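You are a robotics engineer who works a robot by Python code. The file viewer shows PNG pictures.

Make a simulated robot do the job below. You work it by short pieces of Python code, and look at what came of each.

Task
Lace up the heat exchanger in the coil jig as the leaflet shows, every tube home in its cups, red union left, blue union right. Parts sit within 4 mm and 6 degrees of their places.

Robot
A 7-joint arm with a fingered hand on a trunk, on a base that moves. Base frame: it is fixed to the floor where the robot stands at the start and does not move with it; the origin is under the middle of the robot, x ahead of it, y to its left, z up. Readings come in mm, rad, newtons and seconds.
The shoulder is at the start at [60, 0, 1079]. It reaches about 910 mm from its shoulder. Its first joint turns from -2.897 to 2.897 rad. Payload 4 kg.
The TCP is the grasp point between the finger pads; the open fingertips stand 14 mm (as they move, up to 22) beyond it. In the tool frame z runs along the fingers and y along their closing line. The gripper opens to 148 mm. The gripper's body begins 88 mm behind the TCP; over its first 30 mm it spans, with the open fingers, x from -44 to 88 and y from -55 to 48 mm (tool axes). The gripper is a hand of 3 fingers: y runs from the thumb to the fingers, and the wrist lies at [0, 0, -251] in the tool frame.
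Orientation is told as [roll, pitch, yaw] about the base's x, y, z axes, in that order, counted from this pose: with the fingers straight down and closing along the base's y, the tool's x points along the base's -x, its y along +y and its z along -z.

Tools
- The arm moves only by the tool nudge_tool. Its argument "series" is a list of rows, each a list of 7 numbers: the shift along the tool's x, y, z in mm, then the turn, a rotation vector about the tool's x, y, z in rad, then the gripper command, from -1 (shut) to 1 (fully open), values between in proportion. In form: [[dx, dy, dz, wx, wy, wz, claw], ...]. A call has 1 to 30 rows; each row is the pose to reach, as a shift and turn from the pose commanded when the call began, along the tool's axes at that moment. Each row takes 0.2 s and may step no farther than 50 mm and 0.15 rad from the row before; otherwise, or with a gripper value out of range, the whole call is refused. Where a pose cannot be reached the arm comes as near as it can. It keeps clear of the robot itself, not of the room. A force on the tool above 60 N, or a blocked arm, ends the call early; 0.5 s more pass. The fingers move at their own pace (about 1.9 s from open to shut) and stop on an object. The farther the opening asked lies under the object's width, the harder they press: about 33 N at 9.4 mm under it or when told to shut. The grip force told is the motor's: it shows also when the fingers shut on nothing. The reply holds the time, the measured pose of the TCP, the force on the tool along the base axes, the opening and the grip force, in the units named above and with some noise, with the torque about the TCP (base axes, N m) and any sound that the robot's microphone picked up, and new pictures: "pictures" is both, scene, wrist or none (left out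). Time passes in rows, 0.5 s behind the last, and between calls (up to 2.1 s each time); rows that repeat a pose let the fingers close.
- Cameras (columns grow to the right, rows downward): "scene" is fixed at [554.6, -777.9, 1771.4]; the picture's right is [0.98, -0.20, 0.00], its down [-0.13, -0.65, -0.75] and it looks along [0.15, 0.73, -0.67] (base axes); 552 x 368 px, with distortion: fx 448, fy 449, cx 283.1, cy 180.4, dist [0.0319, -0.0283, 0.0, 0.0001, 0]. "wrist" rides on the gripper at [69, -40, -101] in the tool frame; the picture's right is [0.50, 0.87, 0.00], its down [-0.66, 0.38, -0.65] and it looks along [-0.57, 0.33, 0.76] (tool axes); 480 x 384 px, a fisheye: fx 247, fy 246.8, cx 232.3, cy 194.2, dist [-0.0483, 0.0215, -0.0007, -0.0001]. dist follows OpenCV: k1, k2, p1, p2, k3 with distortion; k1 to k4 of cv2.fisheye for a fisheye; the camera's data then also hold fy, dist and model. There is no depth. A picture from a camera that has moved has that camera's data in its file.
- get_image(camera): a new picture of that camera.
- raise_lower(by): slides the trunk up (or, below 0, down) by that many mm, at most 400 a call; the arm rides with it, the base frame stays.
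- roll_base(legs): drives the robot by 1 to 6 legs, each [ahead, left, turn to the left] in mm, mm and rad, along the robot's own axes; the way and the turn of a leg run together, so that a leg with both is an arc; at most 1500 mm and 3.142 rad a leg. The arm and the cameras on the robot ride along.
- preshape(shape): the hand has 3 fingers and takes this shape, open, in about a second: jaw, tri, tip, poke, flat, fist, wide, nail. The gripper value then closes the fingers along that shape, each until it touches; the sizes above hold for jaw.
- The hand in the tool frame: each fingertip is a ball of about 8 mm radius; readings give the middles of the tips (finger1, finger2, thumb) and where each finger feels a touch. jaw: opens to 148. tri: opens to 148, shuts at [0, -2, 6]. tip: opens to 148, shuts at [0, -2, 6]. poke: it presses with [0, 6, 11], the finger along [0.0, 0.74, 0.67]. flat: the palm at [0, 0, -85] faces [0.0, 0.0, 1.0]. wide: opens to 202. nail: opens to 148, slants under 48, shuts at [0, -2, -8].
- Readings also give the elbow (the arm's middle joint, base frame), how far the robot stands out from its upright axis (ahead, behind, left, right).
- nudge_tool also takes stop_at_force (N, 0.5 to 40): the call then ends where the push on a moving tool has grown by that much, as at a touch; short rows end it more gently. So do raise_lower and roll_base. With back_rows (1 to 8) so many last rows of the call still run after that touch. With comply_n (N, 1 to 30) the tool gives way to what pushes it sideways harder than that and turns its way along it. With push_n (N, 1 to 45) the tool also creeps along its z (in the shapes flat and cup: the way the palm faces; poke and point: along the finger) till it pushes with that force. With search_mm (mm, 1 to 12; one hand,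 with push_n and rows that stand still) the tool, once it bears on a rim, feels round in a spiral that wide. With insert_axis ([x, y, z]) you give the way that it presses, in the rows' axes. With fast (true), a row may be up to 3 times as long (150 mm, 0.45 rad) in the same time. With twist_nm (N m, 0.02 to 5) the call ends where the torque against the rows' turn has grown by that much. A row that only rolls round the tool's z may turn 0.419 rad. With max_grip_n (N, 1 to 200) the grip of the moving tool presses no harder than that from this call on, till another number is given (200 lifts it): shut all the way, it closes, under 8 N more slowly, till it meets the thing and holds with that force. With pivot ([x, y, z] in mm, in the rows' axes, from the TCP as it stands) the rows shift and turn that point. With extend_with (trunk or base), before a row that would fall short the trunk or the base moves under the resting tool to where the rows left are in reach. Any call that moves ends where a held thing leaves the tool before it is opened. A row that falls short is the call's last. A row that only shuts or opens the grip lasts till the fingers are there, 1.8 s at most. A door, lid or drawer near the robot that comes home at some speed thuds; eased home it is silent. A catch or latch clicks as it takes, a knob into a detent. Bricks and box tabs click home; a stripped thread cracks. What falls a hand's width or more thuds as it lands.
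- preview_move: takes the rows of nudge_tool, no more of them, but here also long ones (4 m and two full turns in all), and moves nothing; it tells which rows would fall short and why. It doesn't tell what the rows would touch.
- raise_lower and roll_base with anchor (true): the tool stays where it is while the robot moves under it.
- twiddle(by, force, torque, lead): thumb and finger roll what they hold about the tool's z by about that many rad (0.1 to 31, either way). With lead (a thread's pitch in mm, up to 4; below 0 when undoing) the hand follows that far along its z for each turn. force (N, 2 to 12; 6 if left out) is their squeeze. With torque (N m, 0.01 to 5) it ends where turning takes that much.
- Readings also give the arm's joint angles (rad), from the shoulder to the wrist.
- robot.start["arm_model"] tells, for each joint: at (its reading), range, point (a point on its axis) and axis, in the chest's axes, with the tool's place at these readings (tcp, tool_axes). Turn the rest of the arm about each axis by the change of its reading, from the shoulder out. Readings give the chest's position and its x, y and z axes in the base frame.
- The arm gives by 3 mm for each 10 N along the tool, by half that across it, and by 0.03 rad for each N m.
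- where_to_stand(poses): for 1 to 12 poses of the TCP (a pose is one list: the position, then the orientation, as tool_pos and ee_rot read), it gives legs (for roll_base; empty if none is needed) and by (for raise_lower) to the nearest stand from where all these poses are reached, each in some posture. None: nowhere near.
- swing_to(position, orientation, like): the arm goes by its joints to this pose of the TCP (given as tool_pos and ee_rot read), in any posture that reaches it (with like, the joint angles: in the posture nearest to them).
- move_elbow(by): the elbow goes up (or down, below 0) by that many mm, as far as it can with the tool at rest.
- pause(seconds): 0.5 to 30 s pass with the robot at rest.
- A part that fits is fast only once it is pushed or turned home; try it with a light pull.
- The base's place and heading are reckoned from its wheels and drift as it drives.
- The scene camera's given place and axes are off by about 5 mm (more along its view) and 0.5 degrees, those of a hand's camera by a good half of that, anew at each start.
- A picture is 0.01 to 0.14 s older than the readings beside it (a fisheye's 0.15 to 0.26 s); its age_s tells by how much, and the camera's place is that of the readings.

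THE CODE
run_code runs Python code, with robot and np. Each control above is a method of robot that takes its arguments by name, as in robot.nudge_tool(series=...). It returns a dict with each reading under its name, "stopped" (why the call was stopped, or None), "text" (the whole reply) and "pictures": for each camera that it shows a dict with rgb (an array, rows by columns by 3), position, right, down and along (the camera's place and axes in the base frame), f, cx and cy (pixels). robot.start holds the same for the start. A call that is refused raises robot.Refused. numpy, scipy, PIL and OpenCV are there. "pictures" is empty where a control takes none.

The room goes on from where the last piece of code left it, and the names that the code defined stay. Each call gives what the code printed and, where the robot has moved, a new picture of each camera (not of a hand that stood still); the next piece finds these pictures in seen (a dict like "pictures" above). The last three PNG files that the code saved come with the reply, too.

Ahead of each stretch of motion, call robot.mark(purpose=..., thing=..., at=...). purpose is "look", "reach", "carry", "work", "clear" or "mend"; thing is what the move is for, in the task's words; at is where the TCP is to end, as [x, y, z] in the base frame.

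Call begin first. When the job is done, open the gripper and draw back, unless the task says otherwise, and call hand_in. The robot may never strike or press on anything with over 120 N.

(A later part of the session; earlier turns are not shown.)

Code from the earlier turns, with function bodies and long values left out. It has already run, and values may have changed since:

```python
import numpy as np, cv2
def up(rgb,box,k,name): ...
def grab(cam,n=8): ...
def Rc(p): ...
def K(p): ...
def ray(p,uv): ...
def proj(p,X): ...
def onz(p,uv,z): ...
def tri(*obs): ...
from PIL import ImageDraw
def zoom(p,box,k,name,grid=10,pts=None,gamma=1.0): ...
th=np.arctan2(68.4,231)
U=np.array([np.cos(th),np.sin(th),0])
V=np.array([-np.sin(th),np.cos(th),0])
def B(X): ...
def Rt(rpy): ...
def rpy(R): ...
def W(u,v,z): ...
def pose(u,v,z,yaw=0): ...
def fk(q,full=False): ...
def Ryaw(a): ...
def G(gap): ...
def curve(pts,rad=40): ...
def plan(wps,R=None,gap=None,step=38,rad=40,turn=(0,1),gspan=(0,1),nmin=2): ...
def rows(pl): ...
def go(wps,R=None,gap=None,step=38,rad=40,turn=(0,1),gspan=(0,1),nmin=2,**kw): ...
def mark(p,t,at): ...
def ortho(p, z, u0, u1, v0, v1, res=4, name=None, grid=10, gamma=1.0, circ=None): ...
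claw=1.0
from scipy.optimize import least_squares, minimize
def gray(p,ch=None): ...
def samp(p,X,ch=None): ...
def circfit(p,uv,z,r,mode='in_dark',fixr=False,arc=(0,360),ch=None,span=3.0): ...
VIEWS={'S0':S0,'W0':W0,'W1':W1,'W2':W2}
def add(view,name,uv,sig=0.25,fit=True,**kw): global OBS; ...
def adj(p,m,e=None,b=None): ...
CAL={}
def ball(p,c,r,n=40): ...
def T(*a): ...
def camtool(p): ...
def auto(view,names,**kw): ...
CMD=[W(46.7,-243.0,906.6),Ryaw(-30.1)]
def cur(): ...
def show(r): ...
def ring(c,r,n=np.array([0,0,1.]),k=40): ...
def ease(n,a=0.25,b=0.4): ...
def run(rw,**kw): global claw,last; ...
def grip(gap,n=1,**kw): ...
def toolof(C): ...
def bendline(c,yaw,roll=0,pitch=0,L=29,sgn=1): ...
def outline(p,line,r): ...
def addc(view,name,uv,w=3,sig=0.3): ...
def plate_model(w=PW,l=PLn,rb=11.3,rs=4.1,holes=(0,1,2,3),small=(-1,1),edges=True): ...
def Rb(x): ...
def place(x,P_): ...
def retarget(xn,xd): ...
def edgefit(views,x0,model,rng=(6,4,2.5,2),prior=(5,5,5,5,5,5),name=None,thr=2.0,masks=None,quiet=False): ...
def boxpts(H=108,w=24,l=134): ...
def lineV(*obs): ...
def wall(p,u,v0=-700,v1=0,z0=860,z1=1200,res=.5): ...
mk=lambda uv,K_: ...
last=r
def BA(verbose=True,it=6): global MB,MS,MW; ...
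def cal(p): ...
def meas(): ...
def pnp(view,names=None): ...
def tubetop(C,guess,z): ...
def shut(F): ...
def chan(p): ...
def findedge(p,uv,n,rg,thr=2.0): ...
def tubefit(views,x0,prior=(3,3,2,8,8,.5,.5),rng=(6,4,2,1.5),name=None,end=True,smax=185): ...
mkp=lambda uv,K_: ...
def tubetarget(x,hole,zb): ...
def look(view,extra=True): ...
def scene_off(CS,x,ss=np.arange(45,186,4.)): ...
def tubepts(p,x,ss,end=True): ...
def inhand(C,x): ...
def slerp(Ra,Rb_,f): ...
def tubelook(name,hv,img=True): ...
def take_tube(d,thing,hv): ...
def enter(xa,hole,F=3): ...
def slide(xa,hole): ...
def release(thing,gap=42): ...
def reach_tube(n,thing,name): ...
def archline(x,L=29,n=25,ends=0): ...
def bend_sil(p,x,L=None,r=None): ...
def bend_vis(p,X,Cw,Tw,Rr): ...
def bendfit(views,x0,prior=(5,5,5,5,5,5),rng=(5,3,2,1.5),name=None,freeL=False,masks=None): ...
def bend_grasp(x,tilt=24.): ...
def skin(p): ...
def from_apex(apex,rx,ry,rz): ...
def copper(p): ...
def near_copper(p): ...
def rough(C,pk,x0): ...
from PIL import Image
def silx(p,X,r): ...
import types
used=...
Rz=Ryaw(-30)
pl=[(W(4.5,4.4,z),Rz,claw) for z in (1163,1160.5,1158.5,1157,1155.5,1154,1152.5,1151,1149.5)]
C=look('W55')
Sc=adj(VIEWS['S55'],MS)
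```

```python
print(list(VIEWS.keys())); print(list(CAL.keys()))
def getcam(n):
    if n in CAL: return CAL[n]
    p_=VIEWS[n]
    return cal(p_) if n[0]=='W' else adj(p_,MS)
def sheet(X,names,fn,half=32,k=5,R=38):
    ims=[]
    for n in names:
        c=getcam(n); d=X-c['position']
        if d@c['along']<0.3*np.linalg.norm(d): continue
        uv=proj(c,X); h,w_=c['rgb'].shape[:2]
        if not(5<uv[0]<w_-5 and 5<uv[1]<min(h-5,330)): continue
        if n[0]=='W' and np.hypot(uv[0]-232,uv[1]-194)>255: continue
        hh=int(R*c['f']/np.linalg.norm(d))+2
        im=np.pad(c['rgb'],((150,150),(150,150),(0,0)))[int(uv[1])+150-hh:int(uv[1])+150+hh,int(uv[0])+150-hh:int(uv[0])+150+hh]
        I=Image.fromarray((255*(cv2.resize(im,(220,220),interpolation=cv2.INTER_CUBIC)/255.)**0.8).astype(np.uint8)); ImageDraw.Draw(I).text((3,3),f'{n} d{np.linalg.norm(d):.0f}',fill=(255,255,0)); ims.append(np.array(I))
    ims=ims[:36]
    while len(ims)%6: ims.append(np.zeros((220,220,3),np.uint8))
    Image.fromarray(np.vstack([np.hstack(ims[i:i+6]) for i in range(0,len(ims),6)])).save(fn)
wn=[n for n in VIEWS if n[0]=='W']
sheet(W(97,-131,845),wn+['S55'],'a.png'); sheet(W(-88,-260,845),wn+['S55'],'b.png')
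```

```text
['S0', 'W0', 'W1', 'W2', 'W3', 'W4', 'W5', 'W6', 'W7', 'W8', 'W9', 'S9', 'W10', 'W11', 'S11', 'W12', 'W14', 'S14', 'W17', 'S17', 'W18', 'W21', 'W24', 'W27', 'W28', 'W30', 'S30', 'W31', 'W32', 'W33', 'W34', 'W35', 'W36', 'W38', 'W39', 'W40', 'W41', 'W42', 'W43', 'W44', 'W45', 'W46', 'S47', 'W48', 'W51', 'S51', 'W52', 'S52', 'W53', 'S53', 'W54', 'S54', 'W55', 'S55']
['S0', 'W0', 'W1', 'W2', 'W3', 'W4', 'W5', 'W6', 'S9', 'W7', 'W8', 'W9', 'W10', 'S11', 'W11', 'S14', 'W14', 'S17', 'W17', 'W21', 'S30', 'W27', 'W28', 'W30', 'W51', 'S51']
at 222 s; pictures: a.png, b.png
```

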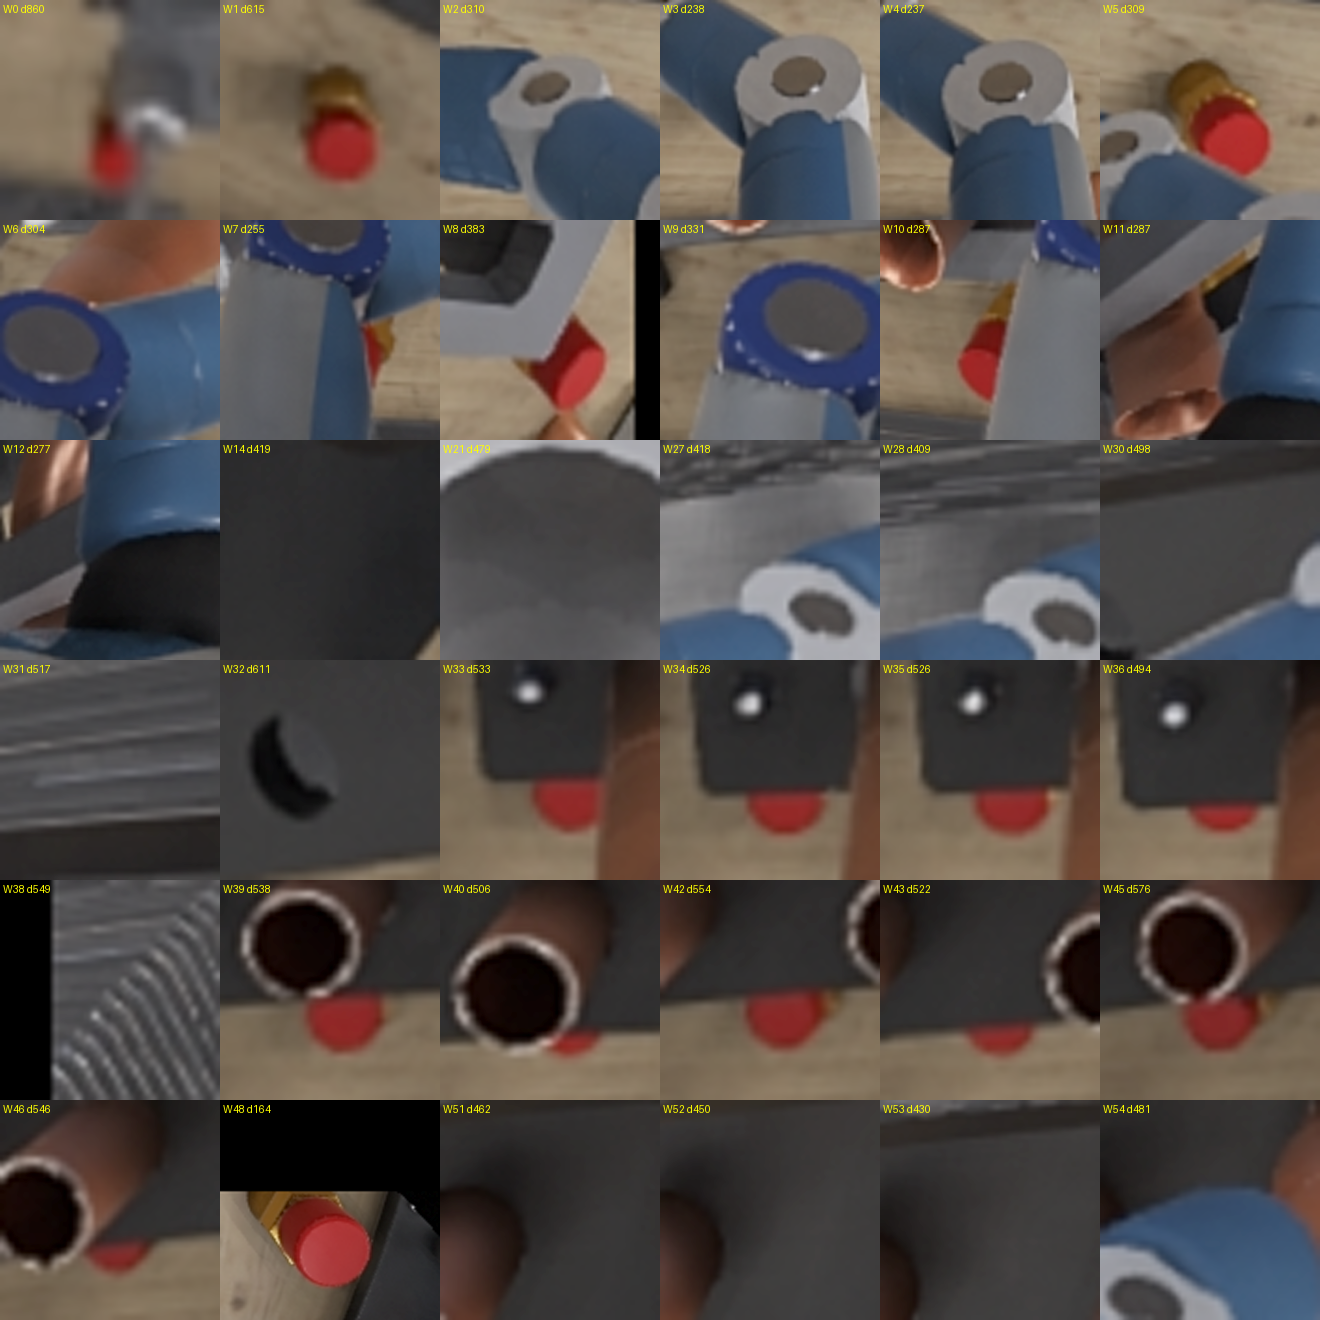

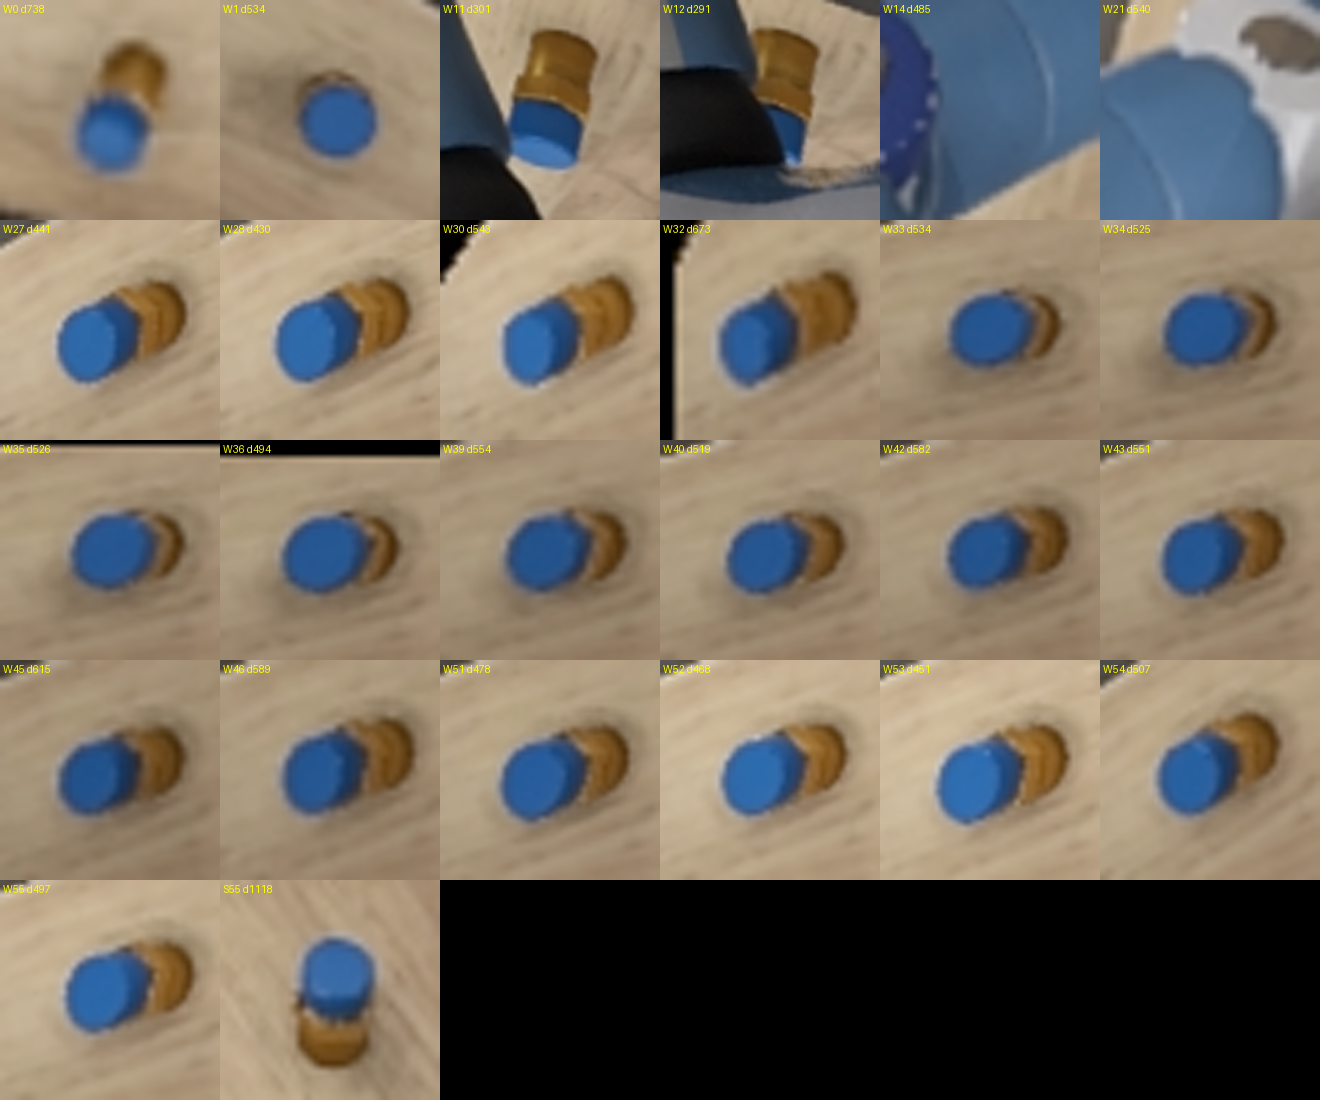

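```python
from scipy.spatial import ConvexHull
from skimage import measure as _m
```

```text
Traceback (most recent call last):
  File "code111", line 2, in <module>
    from skimage import measure as _m
ModuleNotFoundError: No module named 'skimage'
at 222 s; pictures: none, as the robot has not moved
```

```python
from scipy.spatial import ConvexHull
def capness(p,col):
    a=p['rgb'].astype(float)+4; s_=a.sum(2)
    return (a[...,0]-1.0*a[...,1])/s_ if col=='red' else (a[...,2]-a[...,0])/s_
def capoutline(p,X,col,R=26):
    uv=proj(p,X); hh=int(R*p['f']/np.linalg.norm(X-p['position']))+3; k=8
    m=np.pad(capness(p,col),200,mode='edge'); x0_,y0_=int(uv[0])-hh,int(uv[1])-hh
    sub=cv2.resize(m[y0_+200:y0_+200+2*hh,x0_+200:x0_+200+2*hh],None,fx=k,fy=k,interpolation=cv2.INTER_CUBIC)
    hi=np.median(sub[hh*k-k:hh*k+k,hh*k-k:hh*k+k]); lo=np.median(sub[sub<hi-0.2])
    n_,lab=cv2.connectedComponents((sub>(hi*.45+lo*.55)).astype(np.uint8)); cs,_=cv2.findContours((lab==lab[hh*k,hh*k]).astype(np.uint8),cv2.RETR_EXTERNAL,cv2.CHAIN_APPROX_NONE)
    c=max(cs,key=len)[:,0].astype(float); c=c[::max(1,len(c)//50)]
    return (c+.5)/k-.5+[x0_,y0_]
AA=np.linspace(0,2*np.pi,48,endpoint=False); CIRC=np.c_[np.cos(AA),np.sin(AA),0*AA]
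def hulld(q,pts):
    e=ConvexHull(q).equations; return (pts@e[:,:2].T+e[:,2]).max(1)
def capfit(names,g,col):
    D=[(getcam(n),capoutline(getcam(n),W(g[0],g[1],g[2]-7),col)) for n in names]
    def f(x):
        P_=np.r_[W(x[0],x[1],x[2])+x[3]*CIRC,W(x[0],x[1],x[2]-x[4])+x[3]*CIRC]
        return np.concatenate([hulld(proj(c,P_),o) for c,o in D])
    res=least_squares(f,np.r_[g,12.5,16],loss='cauchy',f_scale=.4); print(col,res.x.round(2),np.median(np.abs(res.fun)).round(2)); return res.x
for n in ('W53','W54','W55','W52'): CAL[n]=look(n)
CAL['S55']=adj(VIEWS['S55'],MS)
xblue=capfit(['W1','W11','W27','W28','W30','W51','W53','W55','S55','W34','W39'],[-88,-260,865],'blue')
xred=capfit(['W1','W5','W48','S55','W42','S0'],[97,-131,865],'red')
def unionpts(x):
    return np.concatenate([W(x[0],x[1],z)+rr*CIRC[::2] for z,rr in ((x[2],x[3]),(x[2]-x[4],x[3]),(818,13.3))])
c=getcam('W11'); uv=proj(c,W(xblue[0],xblue[1],843)); zoom(c,(max(0,int(uv[0])-32),int(uv[1])-32,int(uv[0])+32,int(uv[1])+32),14,'a.png',grid=0,pts=proj(c,unionpts(xblue)),gamma=.8)
c=getcam('W48'); uv=proj(c,W(xred[0],xred[1],850)); zoom(c,(int(uv[0])-55,0,int(uv[0])+50,80),10,'b.png',grid=0,pts=proj(c,unionpts(xred)),gamma=.8)
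c=getcam('W5'); uv=proj(c,W(xred[0],xred[1],843)); zoom(c,(max(0,int(uv[0])-32),int(uv[1])-32,int(uv[0])+32,int(uv[1])+32),14,'c.png',grid=0,pts=proj(c,unionpts(xred)),gamma=.8)
```

```text
W53 tool by picture [  -2.5    4.2 1114.4] [  3.24  -0.17 -30.07] given [  -2.3    5.1 1113.8] res 0.45
W54 tool by picture [   4.7    4.1 1166.6] [  2.88   0.07 -43.56] given [   2.6    5.7 1168.1] res 0.28
W55 tool by picture [   5.4    4.8 1161.5] [ -0.12  -0.08 -30.25] given [   4.5    6.7 1162.3] res 0.24
W52 tool by picture [  -2.7    5.6 1138.3] [  4.19  -0.15 -29.04] given [  -4.1    5.7 1137.4] res 0.15
blue [ -89.1  -259.44  861.54   12.35   12.36] 0.16
red [ 102.09 -125.71  860.37   12.74   15.2 ] 0.22
at 222 s; pictures: a.png, b.png, c.png
```

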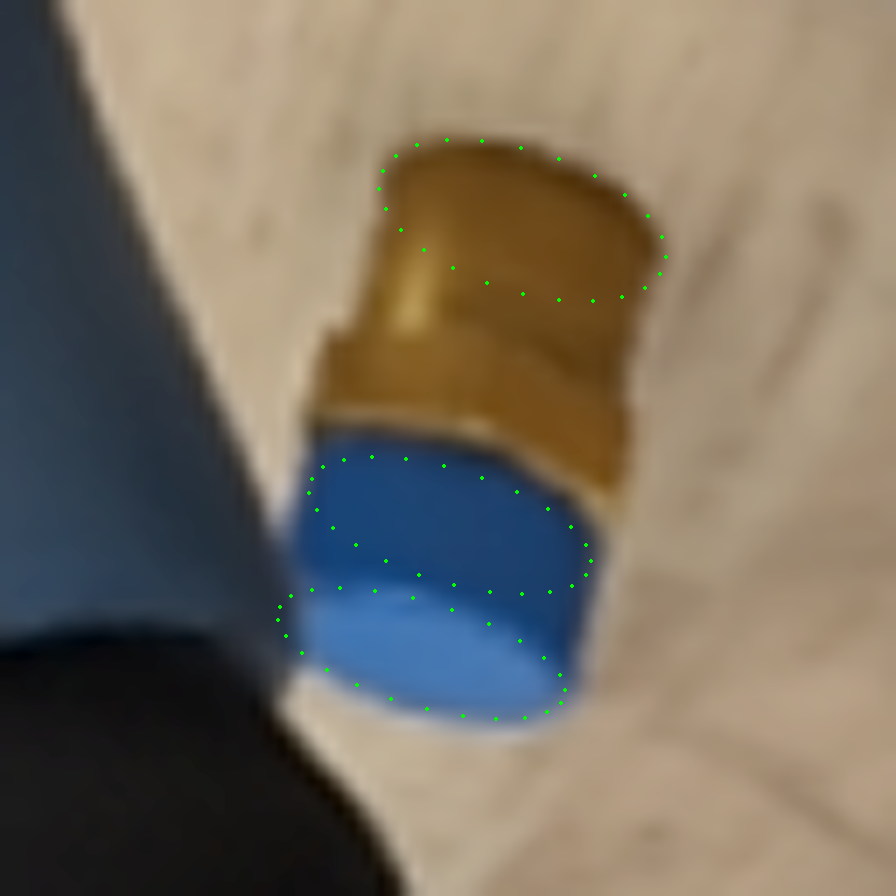

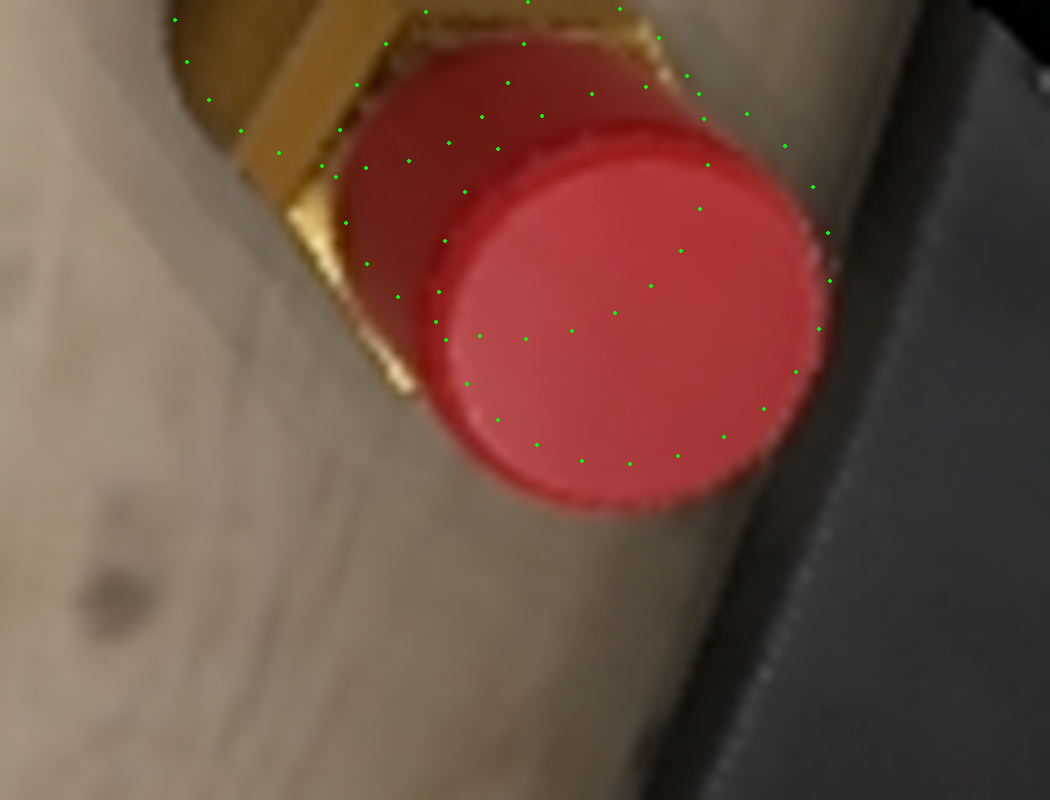

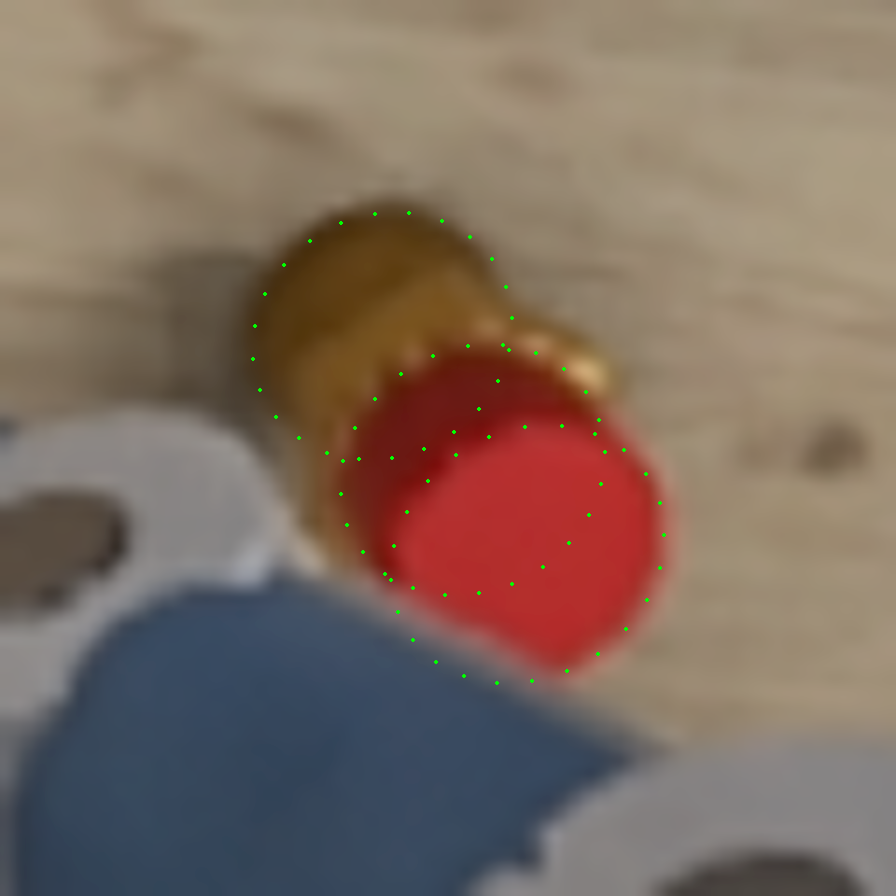

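```python
Rred=Ryaw(50)
pl=plan([W(12,0,1185),W(125,-140,1140),W(116,-134,960),W(102.1,-125.7,886)],R=Rred,gap=46,step=40,rad=[20,90,50],turn=(0.05,0.6),gspan=(0.1,0.6))
for p,R,g in pl: print(B(p).round(0),round(np.degrees(rpy(R)[2]-th)), B(p+R@np.array([69,-40,-101])).round(0))
print(robot.preview_move(series=rows(pl))['text'])
```

```text
[   6.    3. 1168.] -30 [ -73.    3. 1269.]
[  11.   -0. 1176.] -30 [ -69.   -0. 1277.]
[  19.   -9. 1181.] -27 [ -61.  -12. 1282.]
[  29.  -21. 1178.] -22 [ -50.  -33. 1279.]
[  41.  -36. 1173.] -15 [ -36.  -57. 1274.]
[  55.  -54. 1168.] -7 [ -18.  -84. 1269.]
[  69.  -71. 1162.] 0 [   0. -111. 1263.]
[  83.  -88. 1155.] 8 [  20. -137. 1256.]
[  96. -104. 1145.] 16 [  40. -161. 1246.]
[ 107. -118. 1130.] 24 [  60. -182. 1231.]
[ 115. -128. 1111.] 31 [  76. -198. 1212.]
[ 119. -134. 1089.] 39 [  91. -209. 1190.]
[ 121. -137. 1066.] 47 [ 103. -215. 1167.]
[ 120. -137. 1043.] 50 [ 106. -215. 1144.]
[ 119. -136. 1020.] 50 [ 105. -215. 1121.]
[ 118. -135.  997.] 50 [ 104. -214. 1098.]
[ 116. -134.  975.] 50 [ 102. -213. 1076.]
[ 114. -133.  956.] 50 [ 100. -211. 1057.]
[ 112. -131.  939.] 50 [  98. -210. 1040.]
[ 109. -130.  925.] 50 [  96. -209. 1026.]
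[ 107. -129.  913.] 50 [  94. -207. 1014.]
[ 106. -128.  904.] 50 [  92. -206. 1005.]
[ 104. -127.  897.] 50 [  90. -206.  998.]
[ 103. -126.  892.] 50 [  89. -205.  993.]
[ 102. -126.  888.] 50 [  89. -204.  989.]
[ 102. -126.  886.] 50 [  88. -204.  987.]
[ 102. -126.  886.] 50 [  88. -204.  987.]
every row is in reach
fingertips at the last pose, as now bent (base frame): [[896.0, -21.0, 879.0], [903.0, -6.0, 879.0], [912.0, -19.0, 879.0]]
at 222 s; pictures: scene, wrist
```

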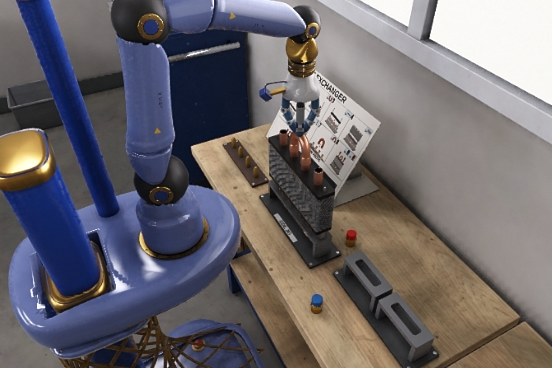

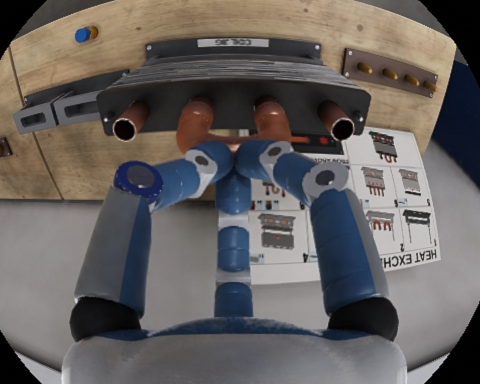

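```python
mark('reach','red union',W(102.1,-125.7,859))
pl=plan([W(10,1,1186),W(125,-140,1140),W(116,-134,960),W(102.1,-125.7,886)],R=Rred,gap=46,step=32,rad=[20,90,50],turn=(0.04,0.66),gspan=(0.1,0.6)) if False else plan([W(10,1,1186),W(125,-140,1140),W(116,-134,960),W(102.1,-125.7,886)],R=Rred,gap=46,step=40,rad=[20,90,50],turn=(0.04,0.72),gspan=(0.1,0.6))
rw=rows(pl); print(len(rw))
r=run(rw)
VIEWS['W56']=grab('wrist',6); VIEWS['S56']=grab('scene',6)
c=cal(VIEWS['W56']); CAL['W56']=c
o=capoutline(c,W(102.1,-125.7,855),'red',R=30)
def capfit1(c,o,g,zt=861.5,sz=1.0,rc=12.5,h=14.5):
    def f(x):
        P_=np.r_[W(x[0],x[1],x[2])+(x[3]-.6)*CIRC,W(x[0],x[1],x[2]-1)+x[3]*CIRC,W(x[0],x[1],x[2]-x[4])+x[3]*CIRC]
        return np.r_[hulld(proj(c,P_),o),(x[2]-zt)/sz*.4,(x[3]-rc)/.3*.4,(x[4]-h)*.4]
    res=least_squares(f,np.r_[g[:2],zt,rc,h],loss='cauchy',f_scale=.5); print('cap',res.x.round(2),np.median(np.abs(res.fun)).round(2)); return res.x
xr=capfit1(c,o,[102,-126])
uv=proj(c,W(xr[0],xr[1],845)); zoom(c,(int(uv[0])-60,int(uv[1])-55,int(uv[0])+60,int(uv[1])+55),8,'w.png',grid=10,pts=proj(c,unionpts(xr)),gamma=.8)
zoom(VIEWS['S56'],(290,140,410,270),8,'s.png',grid=10,gamma=0.8)
```

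```text
22
t 226.8 stop None | uvz [  99.8 -127.2  884.8] | cam [ 100.1 -124.7  883.2] [ 0.05  0.38 49.86] | cmd [ 102.1 -125.7  886. ] [-0.  0. 50.]
    F(uvz) [-0.2  0.9  0.2] M [-0.03  0.01 -0.04] gap 45.5 grip 0.0
    fingertips: [[26.5, 15.5, 6.3], [-26.8, 15.0, 6.2], [-0.1, -31.1, 6.3]]
    joint angles: [0.478, 0.735, 0.295, 1.843, -0.347, 0.621, -2.409]
    trunk travel left (down, up): [-588.0, 2.0]
cap [ 101.06 -125.04  861.76   13.2    15.36] 0.27
at 227 s; pictures: scene, wrist, w.png, s.png
```

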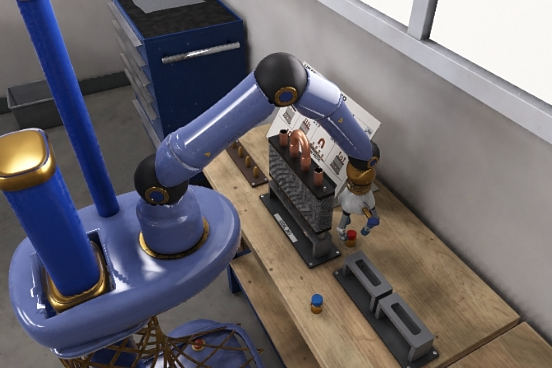

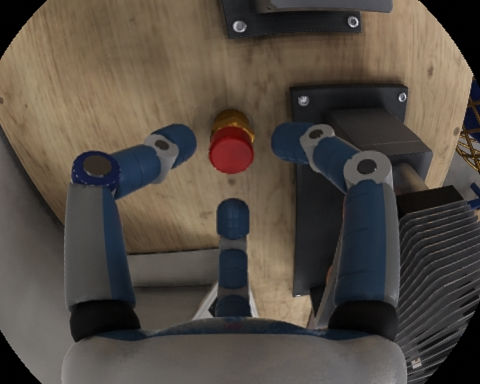

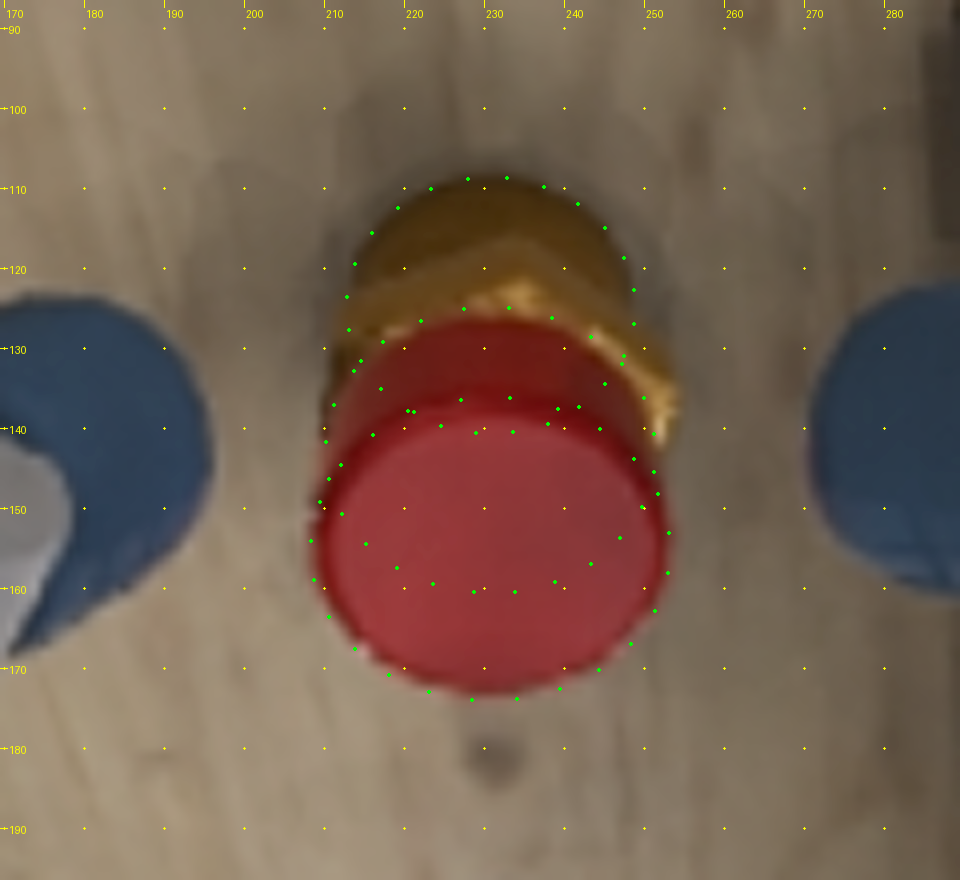

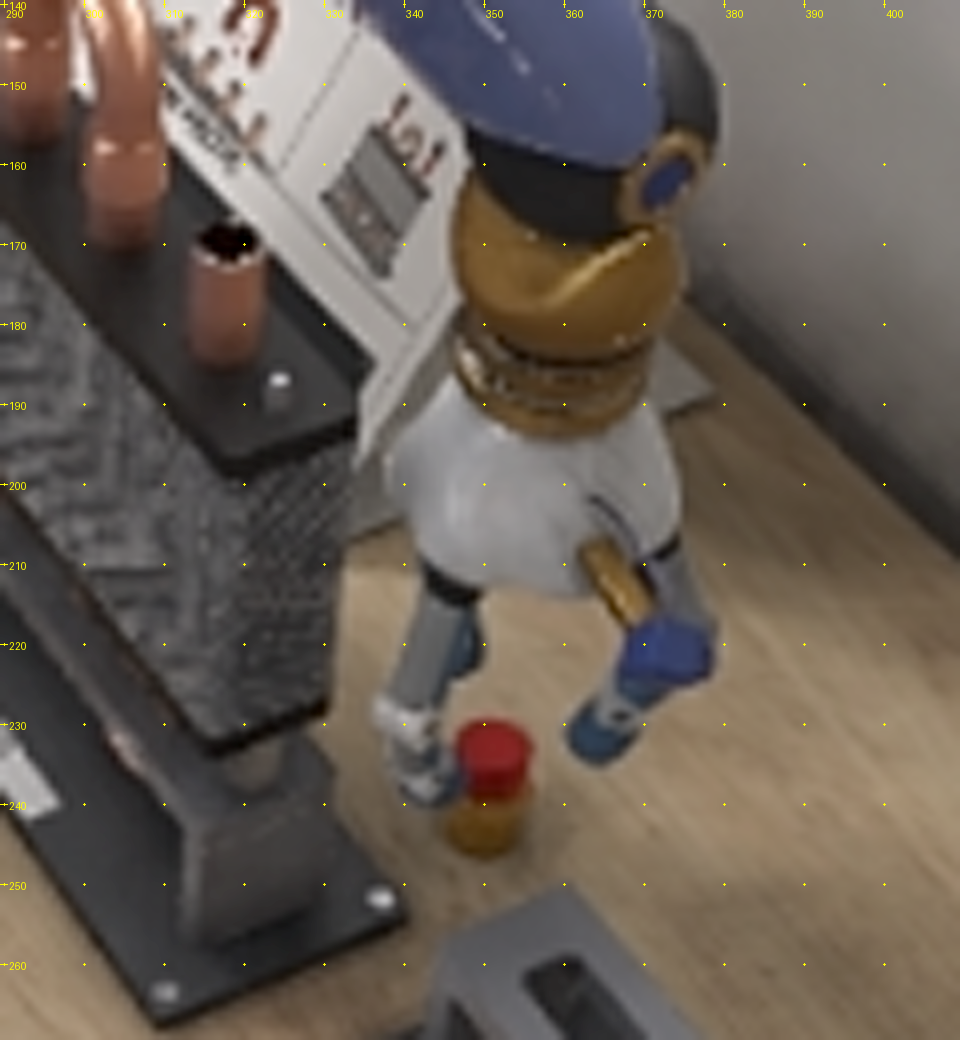

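```python
tl=toolof(c)[0]; d=W(xr[0],xr[1],xr[2]-3)-tl; print(B(tl),d@U,d@V,d[2])
tgt=CMD[0]+d+0.3*(tl-CMD[0])*np.array([1,1,0])
r=go([tgt],gap=38,step=12,nmin=4,pictures='none')
r=shut(16)
VIEWS['W57']=grab('wrist',6); c=cal(VIEWS['W57']); CAL['W57']=c
print(B(toolof(c)[0]))
zoom(c,(160,100,310,240),7,'w.png',grid=10,pts=proj(c,unionpts(xr)),gamma=.8)
```

```text
[ 100.1 -124.7  883.2] 0.9885294427926604 -0.3698637948852772 -24.41358800002547
t 227.8 stop None | uvz [  99.6 -126.4  860.4] | cam [ 100.6 -124.7  860. ] [ 0.15  0.34 49.86] | cmd [ 102.5 -125.8  861.6] [-0.  0. 50.]
    F(uvz) [ 0.6  0.1 -0.2] M [-0.02 -0.02  0.01] gap 38.7 grip 0.0
    fingertips: [[23.3, 13.3, 6.4], [-23.2, 14.1, 6.0], [0.2, -26.5, 6.1]]
    joint angles: [0.461, 0.789, 0.274, 1.834, -0.368, 0.574, -2.391]
    trunk travel left (down, up): [-588.0, 2.0]
t 229.0 stop None | uvz [  99.5 -126.5  860.3] | cam [ 100.5 -124.8  859.9] [ 0.11  0.34 49.85] | cmd [ 102.5 -125.8  861.6] [-0.  0. 50.]
    F(uvz) [-0.   0.6  0.5] M [ 0.02 -0.01 -0.02] gap 22.0 grip 16.1
    mean force: [-0.1, 0.23, 0.09]
    fingertips: [[15.7, 10.5, 5.1], [-16.7, 10.0, 4.6], [0.6, -17.5, 6.9]]
    touch: [[10.6, 8.0, 4.7], [-11.4, 8.4, 5.1], [0.0, -12.8, 5.7]]
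    joint angles: [0.461, 0.789, 0.274, 1.836, -0.368, 0.572, -2.391]
    trunk travel left (down, up): [-588.0, 2.0]
[ 100.5 -124.8  859.9]
at 229 s; pictures: scene, wrist, w.png
```

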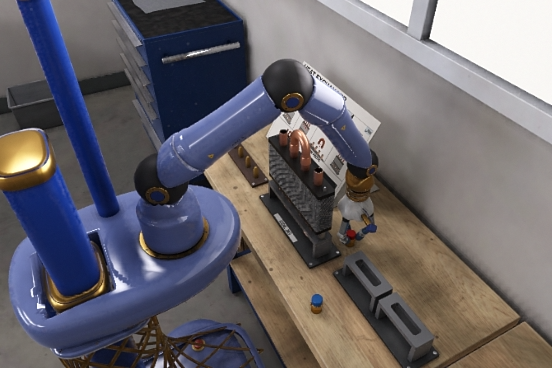

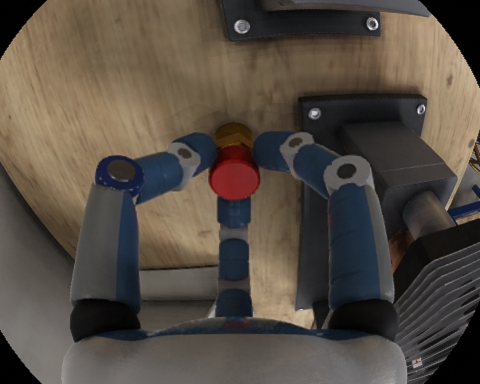

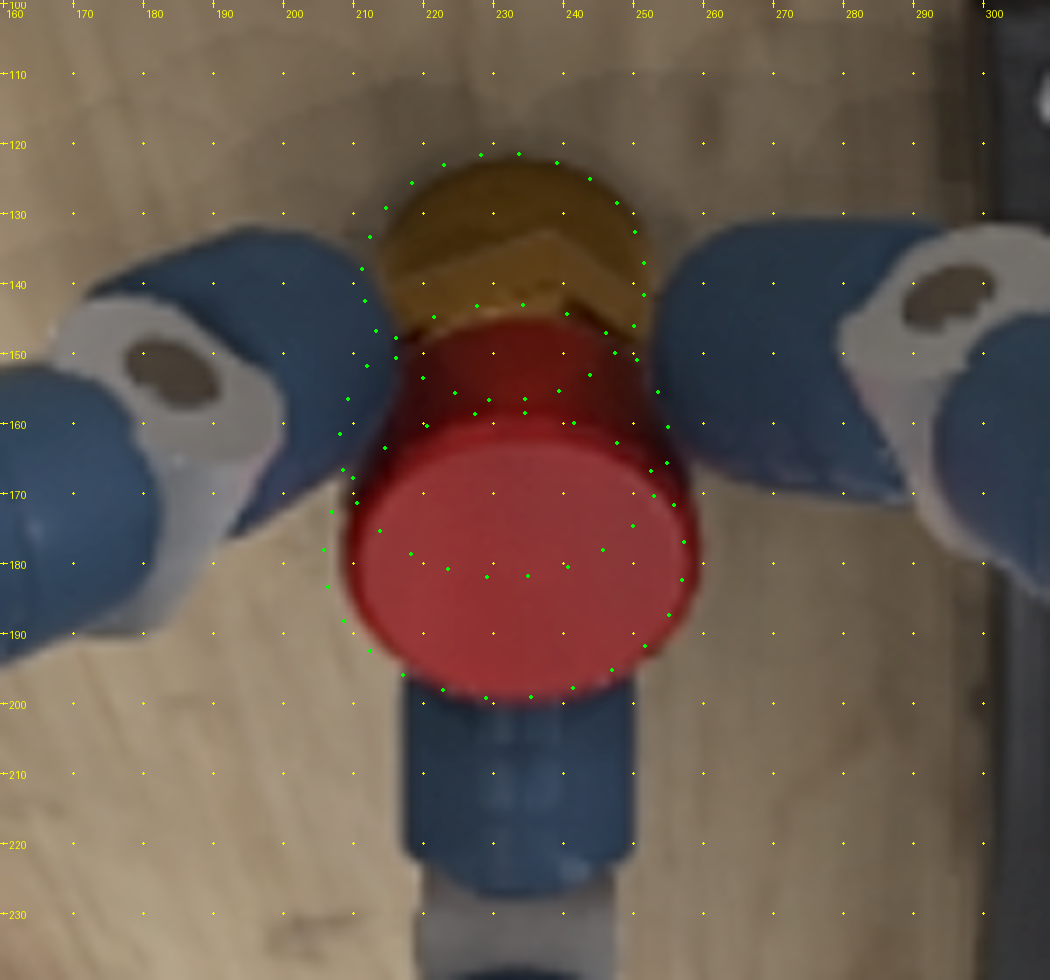

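```python
mark('carry','red union',W(8.3,95.2,1116))
Rz=Ryaw(-30)
pl=plan([W(104,-126,900),W(118,-128,1150),W(78,60,1185),W(9.5,95,1160),W(8.3,95.2,1143)],R=Rz,step=40,rad=[30,90,60,15],turn=(0.36,0.9))
for p,R,g in pl: print(B(p).round(0),round(np.degrees(rpy(R)[2]-th)), B(p+R@np.array([69,-40,-101])).round(0))
rw=rows(pl); print(len(rw)); print(robot.preview_move(series=rw)['text'])
```

```text
[ 103. -126.  870.] 50 [  89. -204.  970.]
[ 103. -126.  882.] 50 [  90. -204.  983.]
[ 104. -126.  898.] 50 [  90. -205.  999.]
[ 105. -126.  919.] 50 [  91. -205. 1020.]
[ 106. -126.  944.] 50 [  93. -205. 1045.]
[ 108. -127.  973.] 50 [  94. -205. 1074.]
[ 110. -127. 1002.] 50 [  96. -205. 1103.]
[ 111. -127. 1031.] 50 [  98. -206. 1132.]
[ 113. -127. 1060.] 49 [  98. -206. 1160.]
[ 114. -125. 1088.] 41 [  89. -201. 1189.]
[ 114. -116. 1116.] 33 [  78. -188. 1217.]
[ 111.  -99. 1139.] 26 [  66. -165. 1240.]
[ 107.  -76. 1155.] 18 [  53. -135. 1256.]
[ 101.  -49. 1164.] 10 [  40. -100. 1265.]
[  95.  -21. 1170.] 2 [  28.  -63. 1271.]
[  89.    7. 1175.] -6 [  16.  -26. 1276.]
[  81.   33. 1179.] -14 [   4.   11. 1280.]
[  69.   55. 1179.] -20 [  -9.   41. 1280.]
[  55.   70. 1176.] -26 [ -24.   65. 1277.]
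[  40.   79. 1171.] -30 [ -39.   79. 1272.]
[  28.   86. 1167.] -30 [ -52.   86. 1268.]
[  18.   91. 1162.] -30 [ -62.   91. 1263.]
[  12.   94. 1156.] -30 [ -68.   94. 1257.]
[   9.   95. 1150.] -30 [ -71.   95. 1251.]
[   8.   95. 1146.] -30 [ -71.   95. 1247.]
[   8.   95. 1144.] -30 [ -71.   95. 1245.]
[   8.   95. 1143.] -30 [ -72.   95. 1244.]
27
every row is in reach
fingertips at the last pose, as now bent (base frame): [[739.0, 183.0, 1137.0], [771.0, 176.0, 1137.0], [748.0, 153.0, 1137.0]]
at 229 s; pictures: scene, wrist
```

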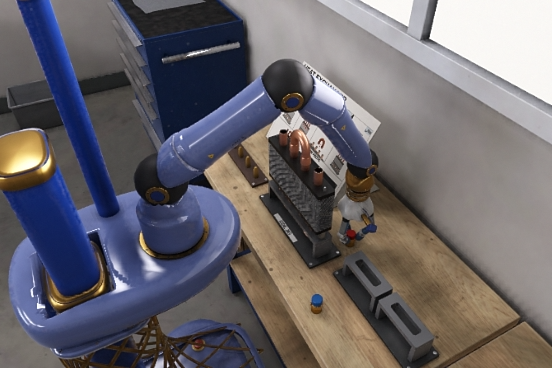

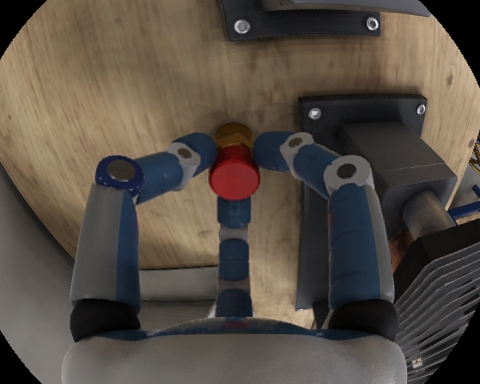

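```python
r=run(rw)
VIEWS['W58']=grab('wrist',6); VIEWS['S58']=grab('scene',8)
C=look('W58'); Sc=adj(VIEWS['S58'],MS)
def upts(x): return np.concatenate([place(x,np.array([0,0,z])+rr*CIRC[::2]) for z,rr in ((43.5,13),(29,13),(0,13.3))])
tl,Rl=toolof(C)
t57,R57=toolof(CAL['W57']); um=R57.T@(W(xr[0],xr[1],818)-t57); print('mouth in tool',um)
xu=np.r_[B(tl+Rl@um),0,0,0]; print(xu)
zoom(C,(180,100,290,210),9,'w.png',grid=10,pts=np.r_[proj(C,upts(xu)),proj(C,W(8.3,95.2,1091)+11*CIRC[::2])],gamma=.7)
zoom(Sc,(260,100,310,155),17,'s.png',grid=10,pts=np.r_[proj(Sc,upts(xu)),proj(Sc,W(8.3,95.2,1091)+11*CIRC[::2])],gamma=0.8)
```

```text
t 234.9 stop None | uvz [   6.6   95.1 1141.7] | cam [   7.2   96.1 1141.8] [ -0.07   0.19 -30.01] | cmd [   8.3   95.2 1143. ] [  0.   0. -30.]
    F(uvz) [-0.1  1.1 -1. ] M [-0.02  0.02  0.02] gap 22.0 grip 16.1
    fingertips: [[15.7, 10.5, 5.1], [-16.7, 10.0, 4.6], [-0.2, -16.4, 4.9]]
    touch: [[11.0, 7.7, 4.4], [-11.9, 7.8, 5.5], [-0.3, -12.3, 5.6]]
    joint angles: [0.094, 0.058, 0.412, 1.922, -0.023, 1.168, -0.719]
    trunk travel left (down, up): [-588.0, 2.0]
W58 tool by picture [   9.    95.3 1142. ] [ -0.03   0.14 -30.13] given [   7.2   96.1 1141.8] res 0.28
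mouth in tool [-0.40218691 -0.68454322 41.87382257]
[   8.9   94.6 1100.1    0.     0.     0. ]
at 235 s; pictures: scene, wrist, w.png, s.png
```

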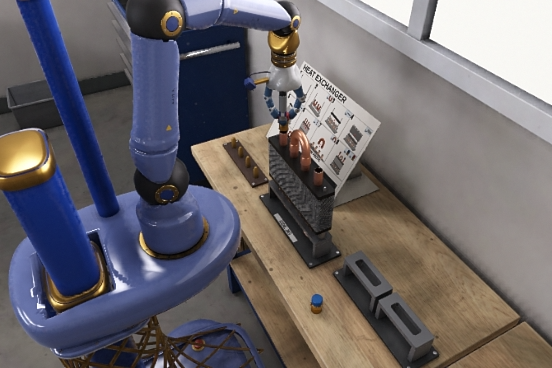

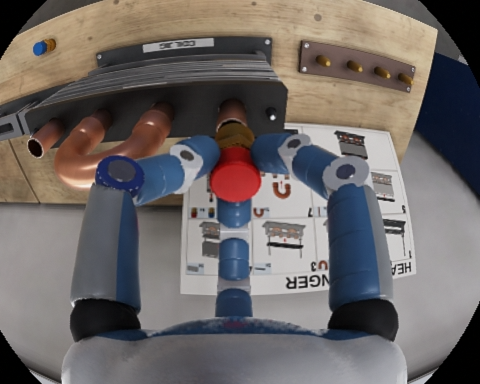

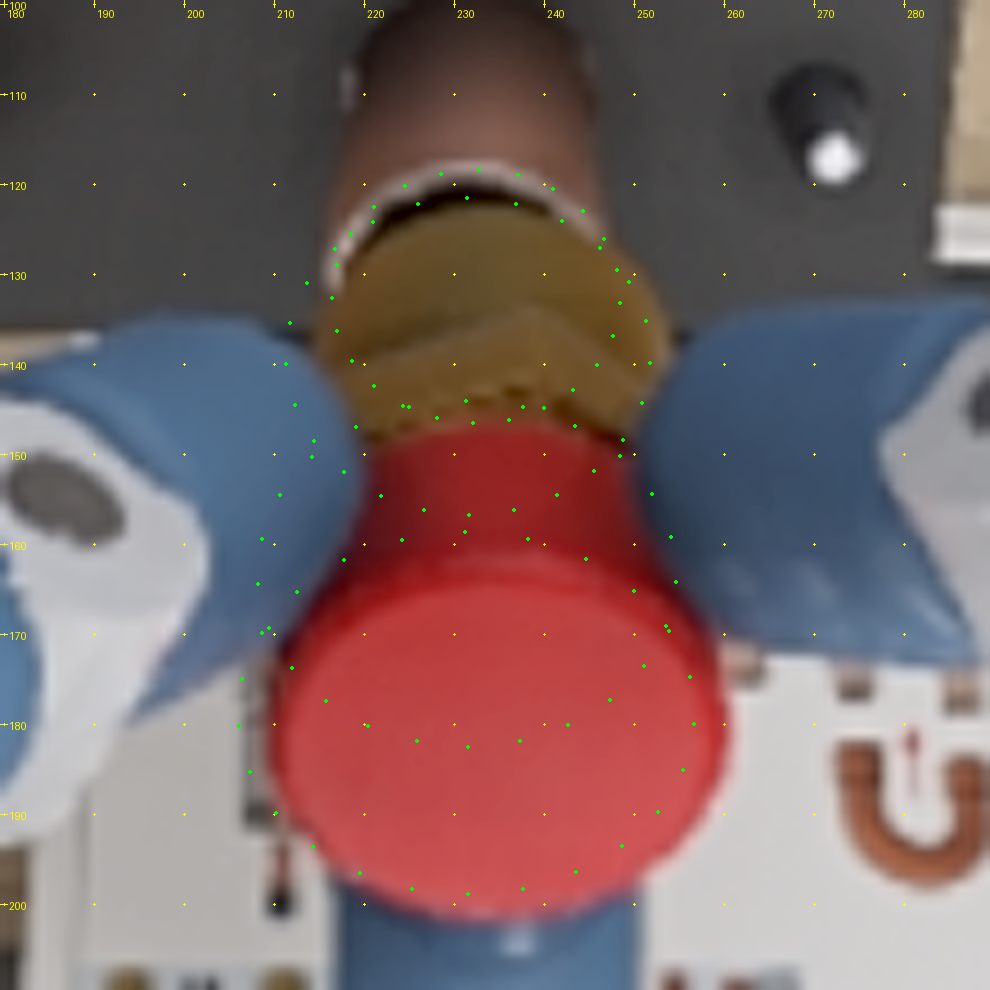

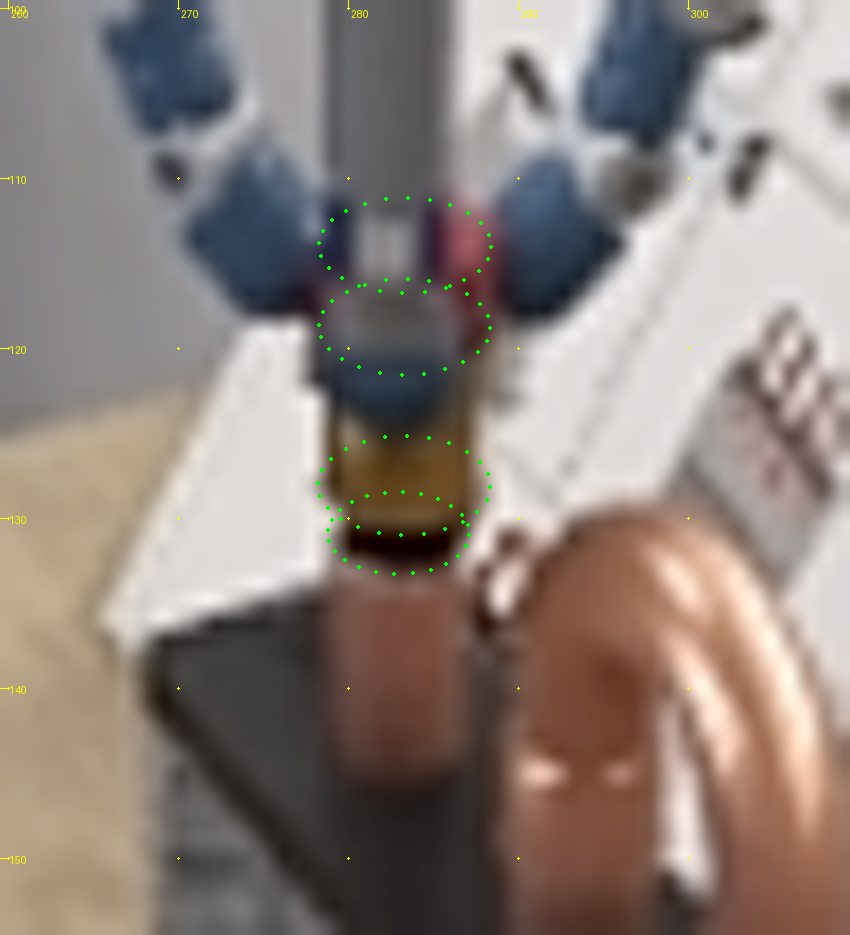

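```python
xn=np.array([9.2,96.6,1100.1,0,1.0,0])
pt,Rt_=retarget(xn,np.array([7.4,94.8,1097,0,0,0]))
pl=[(pt,Rt_,claw)]+[(pt-[0,0,d],Rt_,claw) for d in (2.5,5,7.5,11,15,19,22,24,26,28)]
r=run(rows(pl),stop_at_force=7)
VIEWS['W59']=grab('wrist',6); VIEWS['S59']=grab('scene',8)
C=look('W59'); Sc=adj(VIEWS['S59'],MS)
tl,Rl=toolof(C); xu=np.r_[7.4,94.8,B(tl+Rl@um)[2],0,0,0]; print(xu)
zoom(C,(180,100,290,210),9,'w.png',grid=10,pts=np.r_[proj(C,upts(xu))],gamma=.7)
zoom(Sc,(260,100,310,155),17,'s.png',grid=10,pts=np.r_[proj(Sc,upts(xu))],gamma=0.8)
```

```text
t 237.8 stop stopped in row 11: the force on the tool changed by as much as was asked; the commanded pose now lies on the row's line, as far along as the tool got | uvz [   4.5   93.3 1115. ] | cam [   6.    93.4 1114.7] [  0.54  -0.71 -30.03] | cmd [   5.8   93.4 1114.8] [  0.5   -0.87 -30.  ]
    F(uvz) [-0.4 -0.1  1.7] M [-0.03  0.03 -0.01] gap 22.0 grip 15.9
    fingertips: [[15.7, 10.5, 5.1], [-16.4, 10.2, 4.6], [-0.2, -16.4, 4.9]]
    touch: [[11.3, 8.2, 4.9], [-11.7, 8.0, 5.0], [-0.2, -12.2, 5.7]]
    joint angles: [0.091, 0.066, 0.41, 2.002, -0.033, 1.063, -0.712]
    trunk travel left (down, up): [-588.0, 2.0]
    stopped in row 11: the force on the tool changed by as much as was asked; the commanded pose now lies on the row's line, as far along as the tool got
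W59 tool by picture [   6.    93.7 1114.5] [  0.57  -0.67 -30.1 ] given [   6.    93.4 1114.7] res 0.12
[   7.4   94.8 1072.7    0.     0.     0. ]
at 238 s; pictures: scene, wrist, w.png, s.png
```

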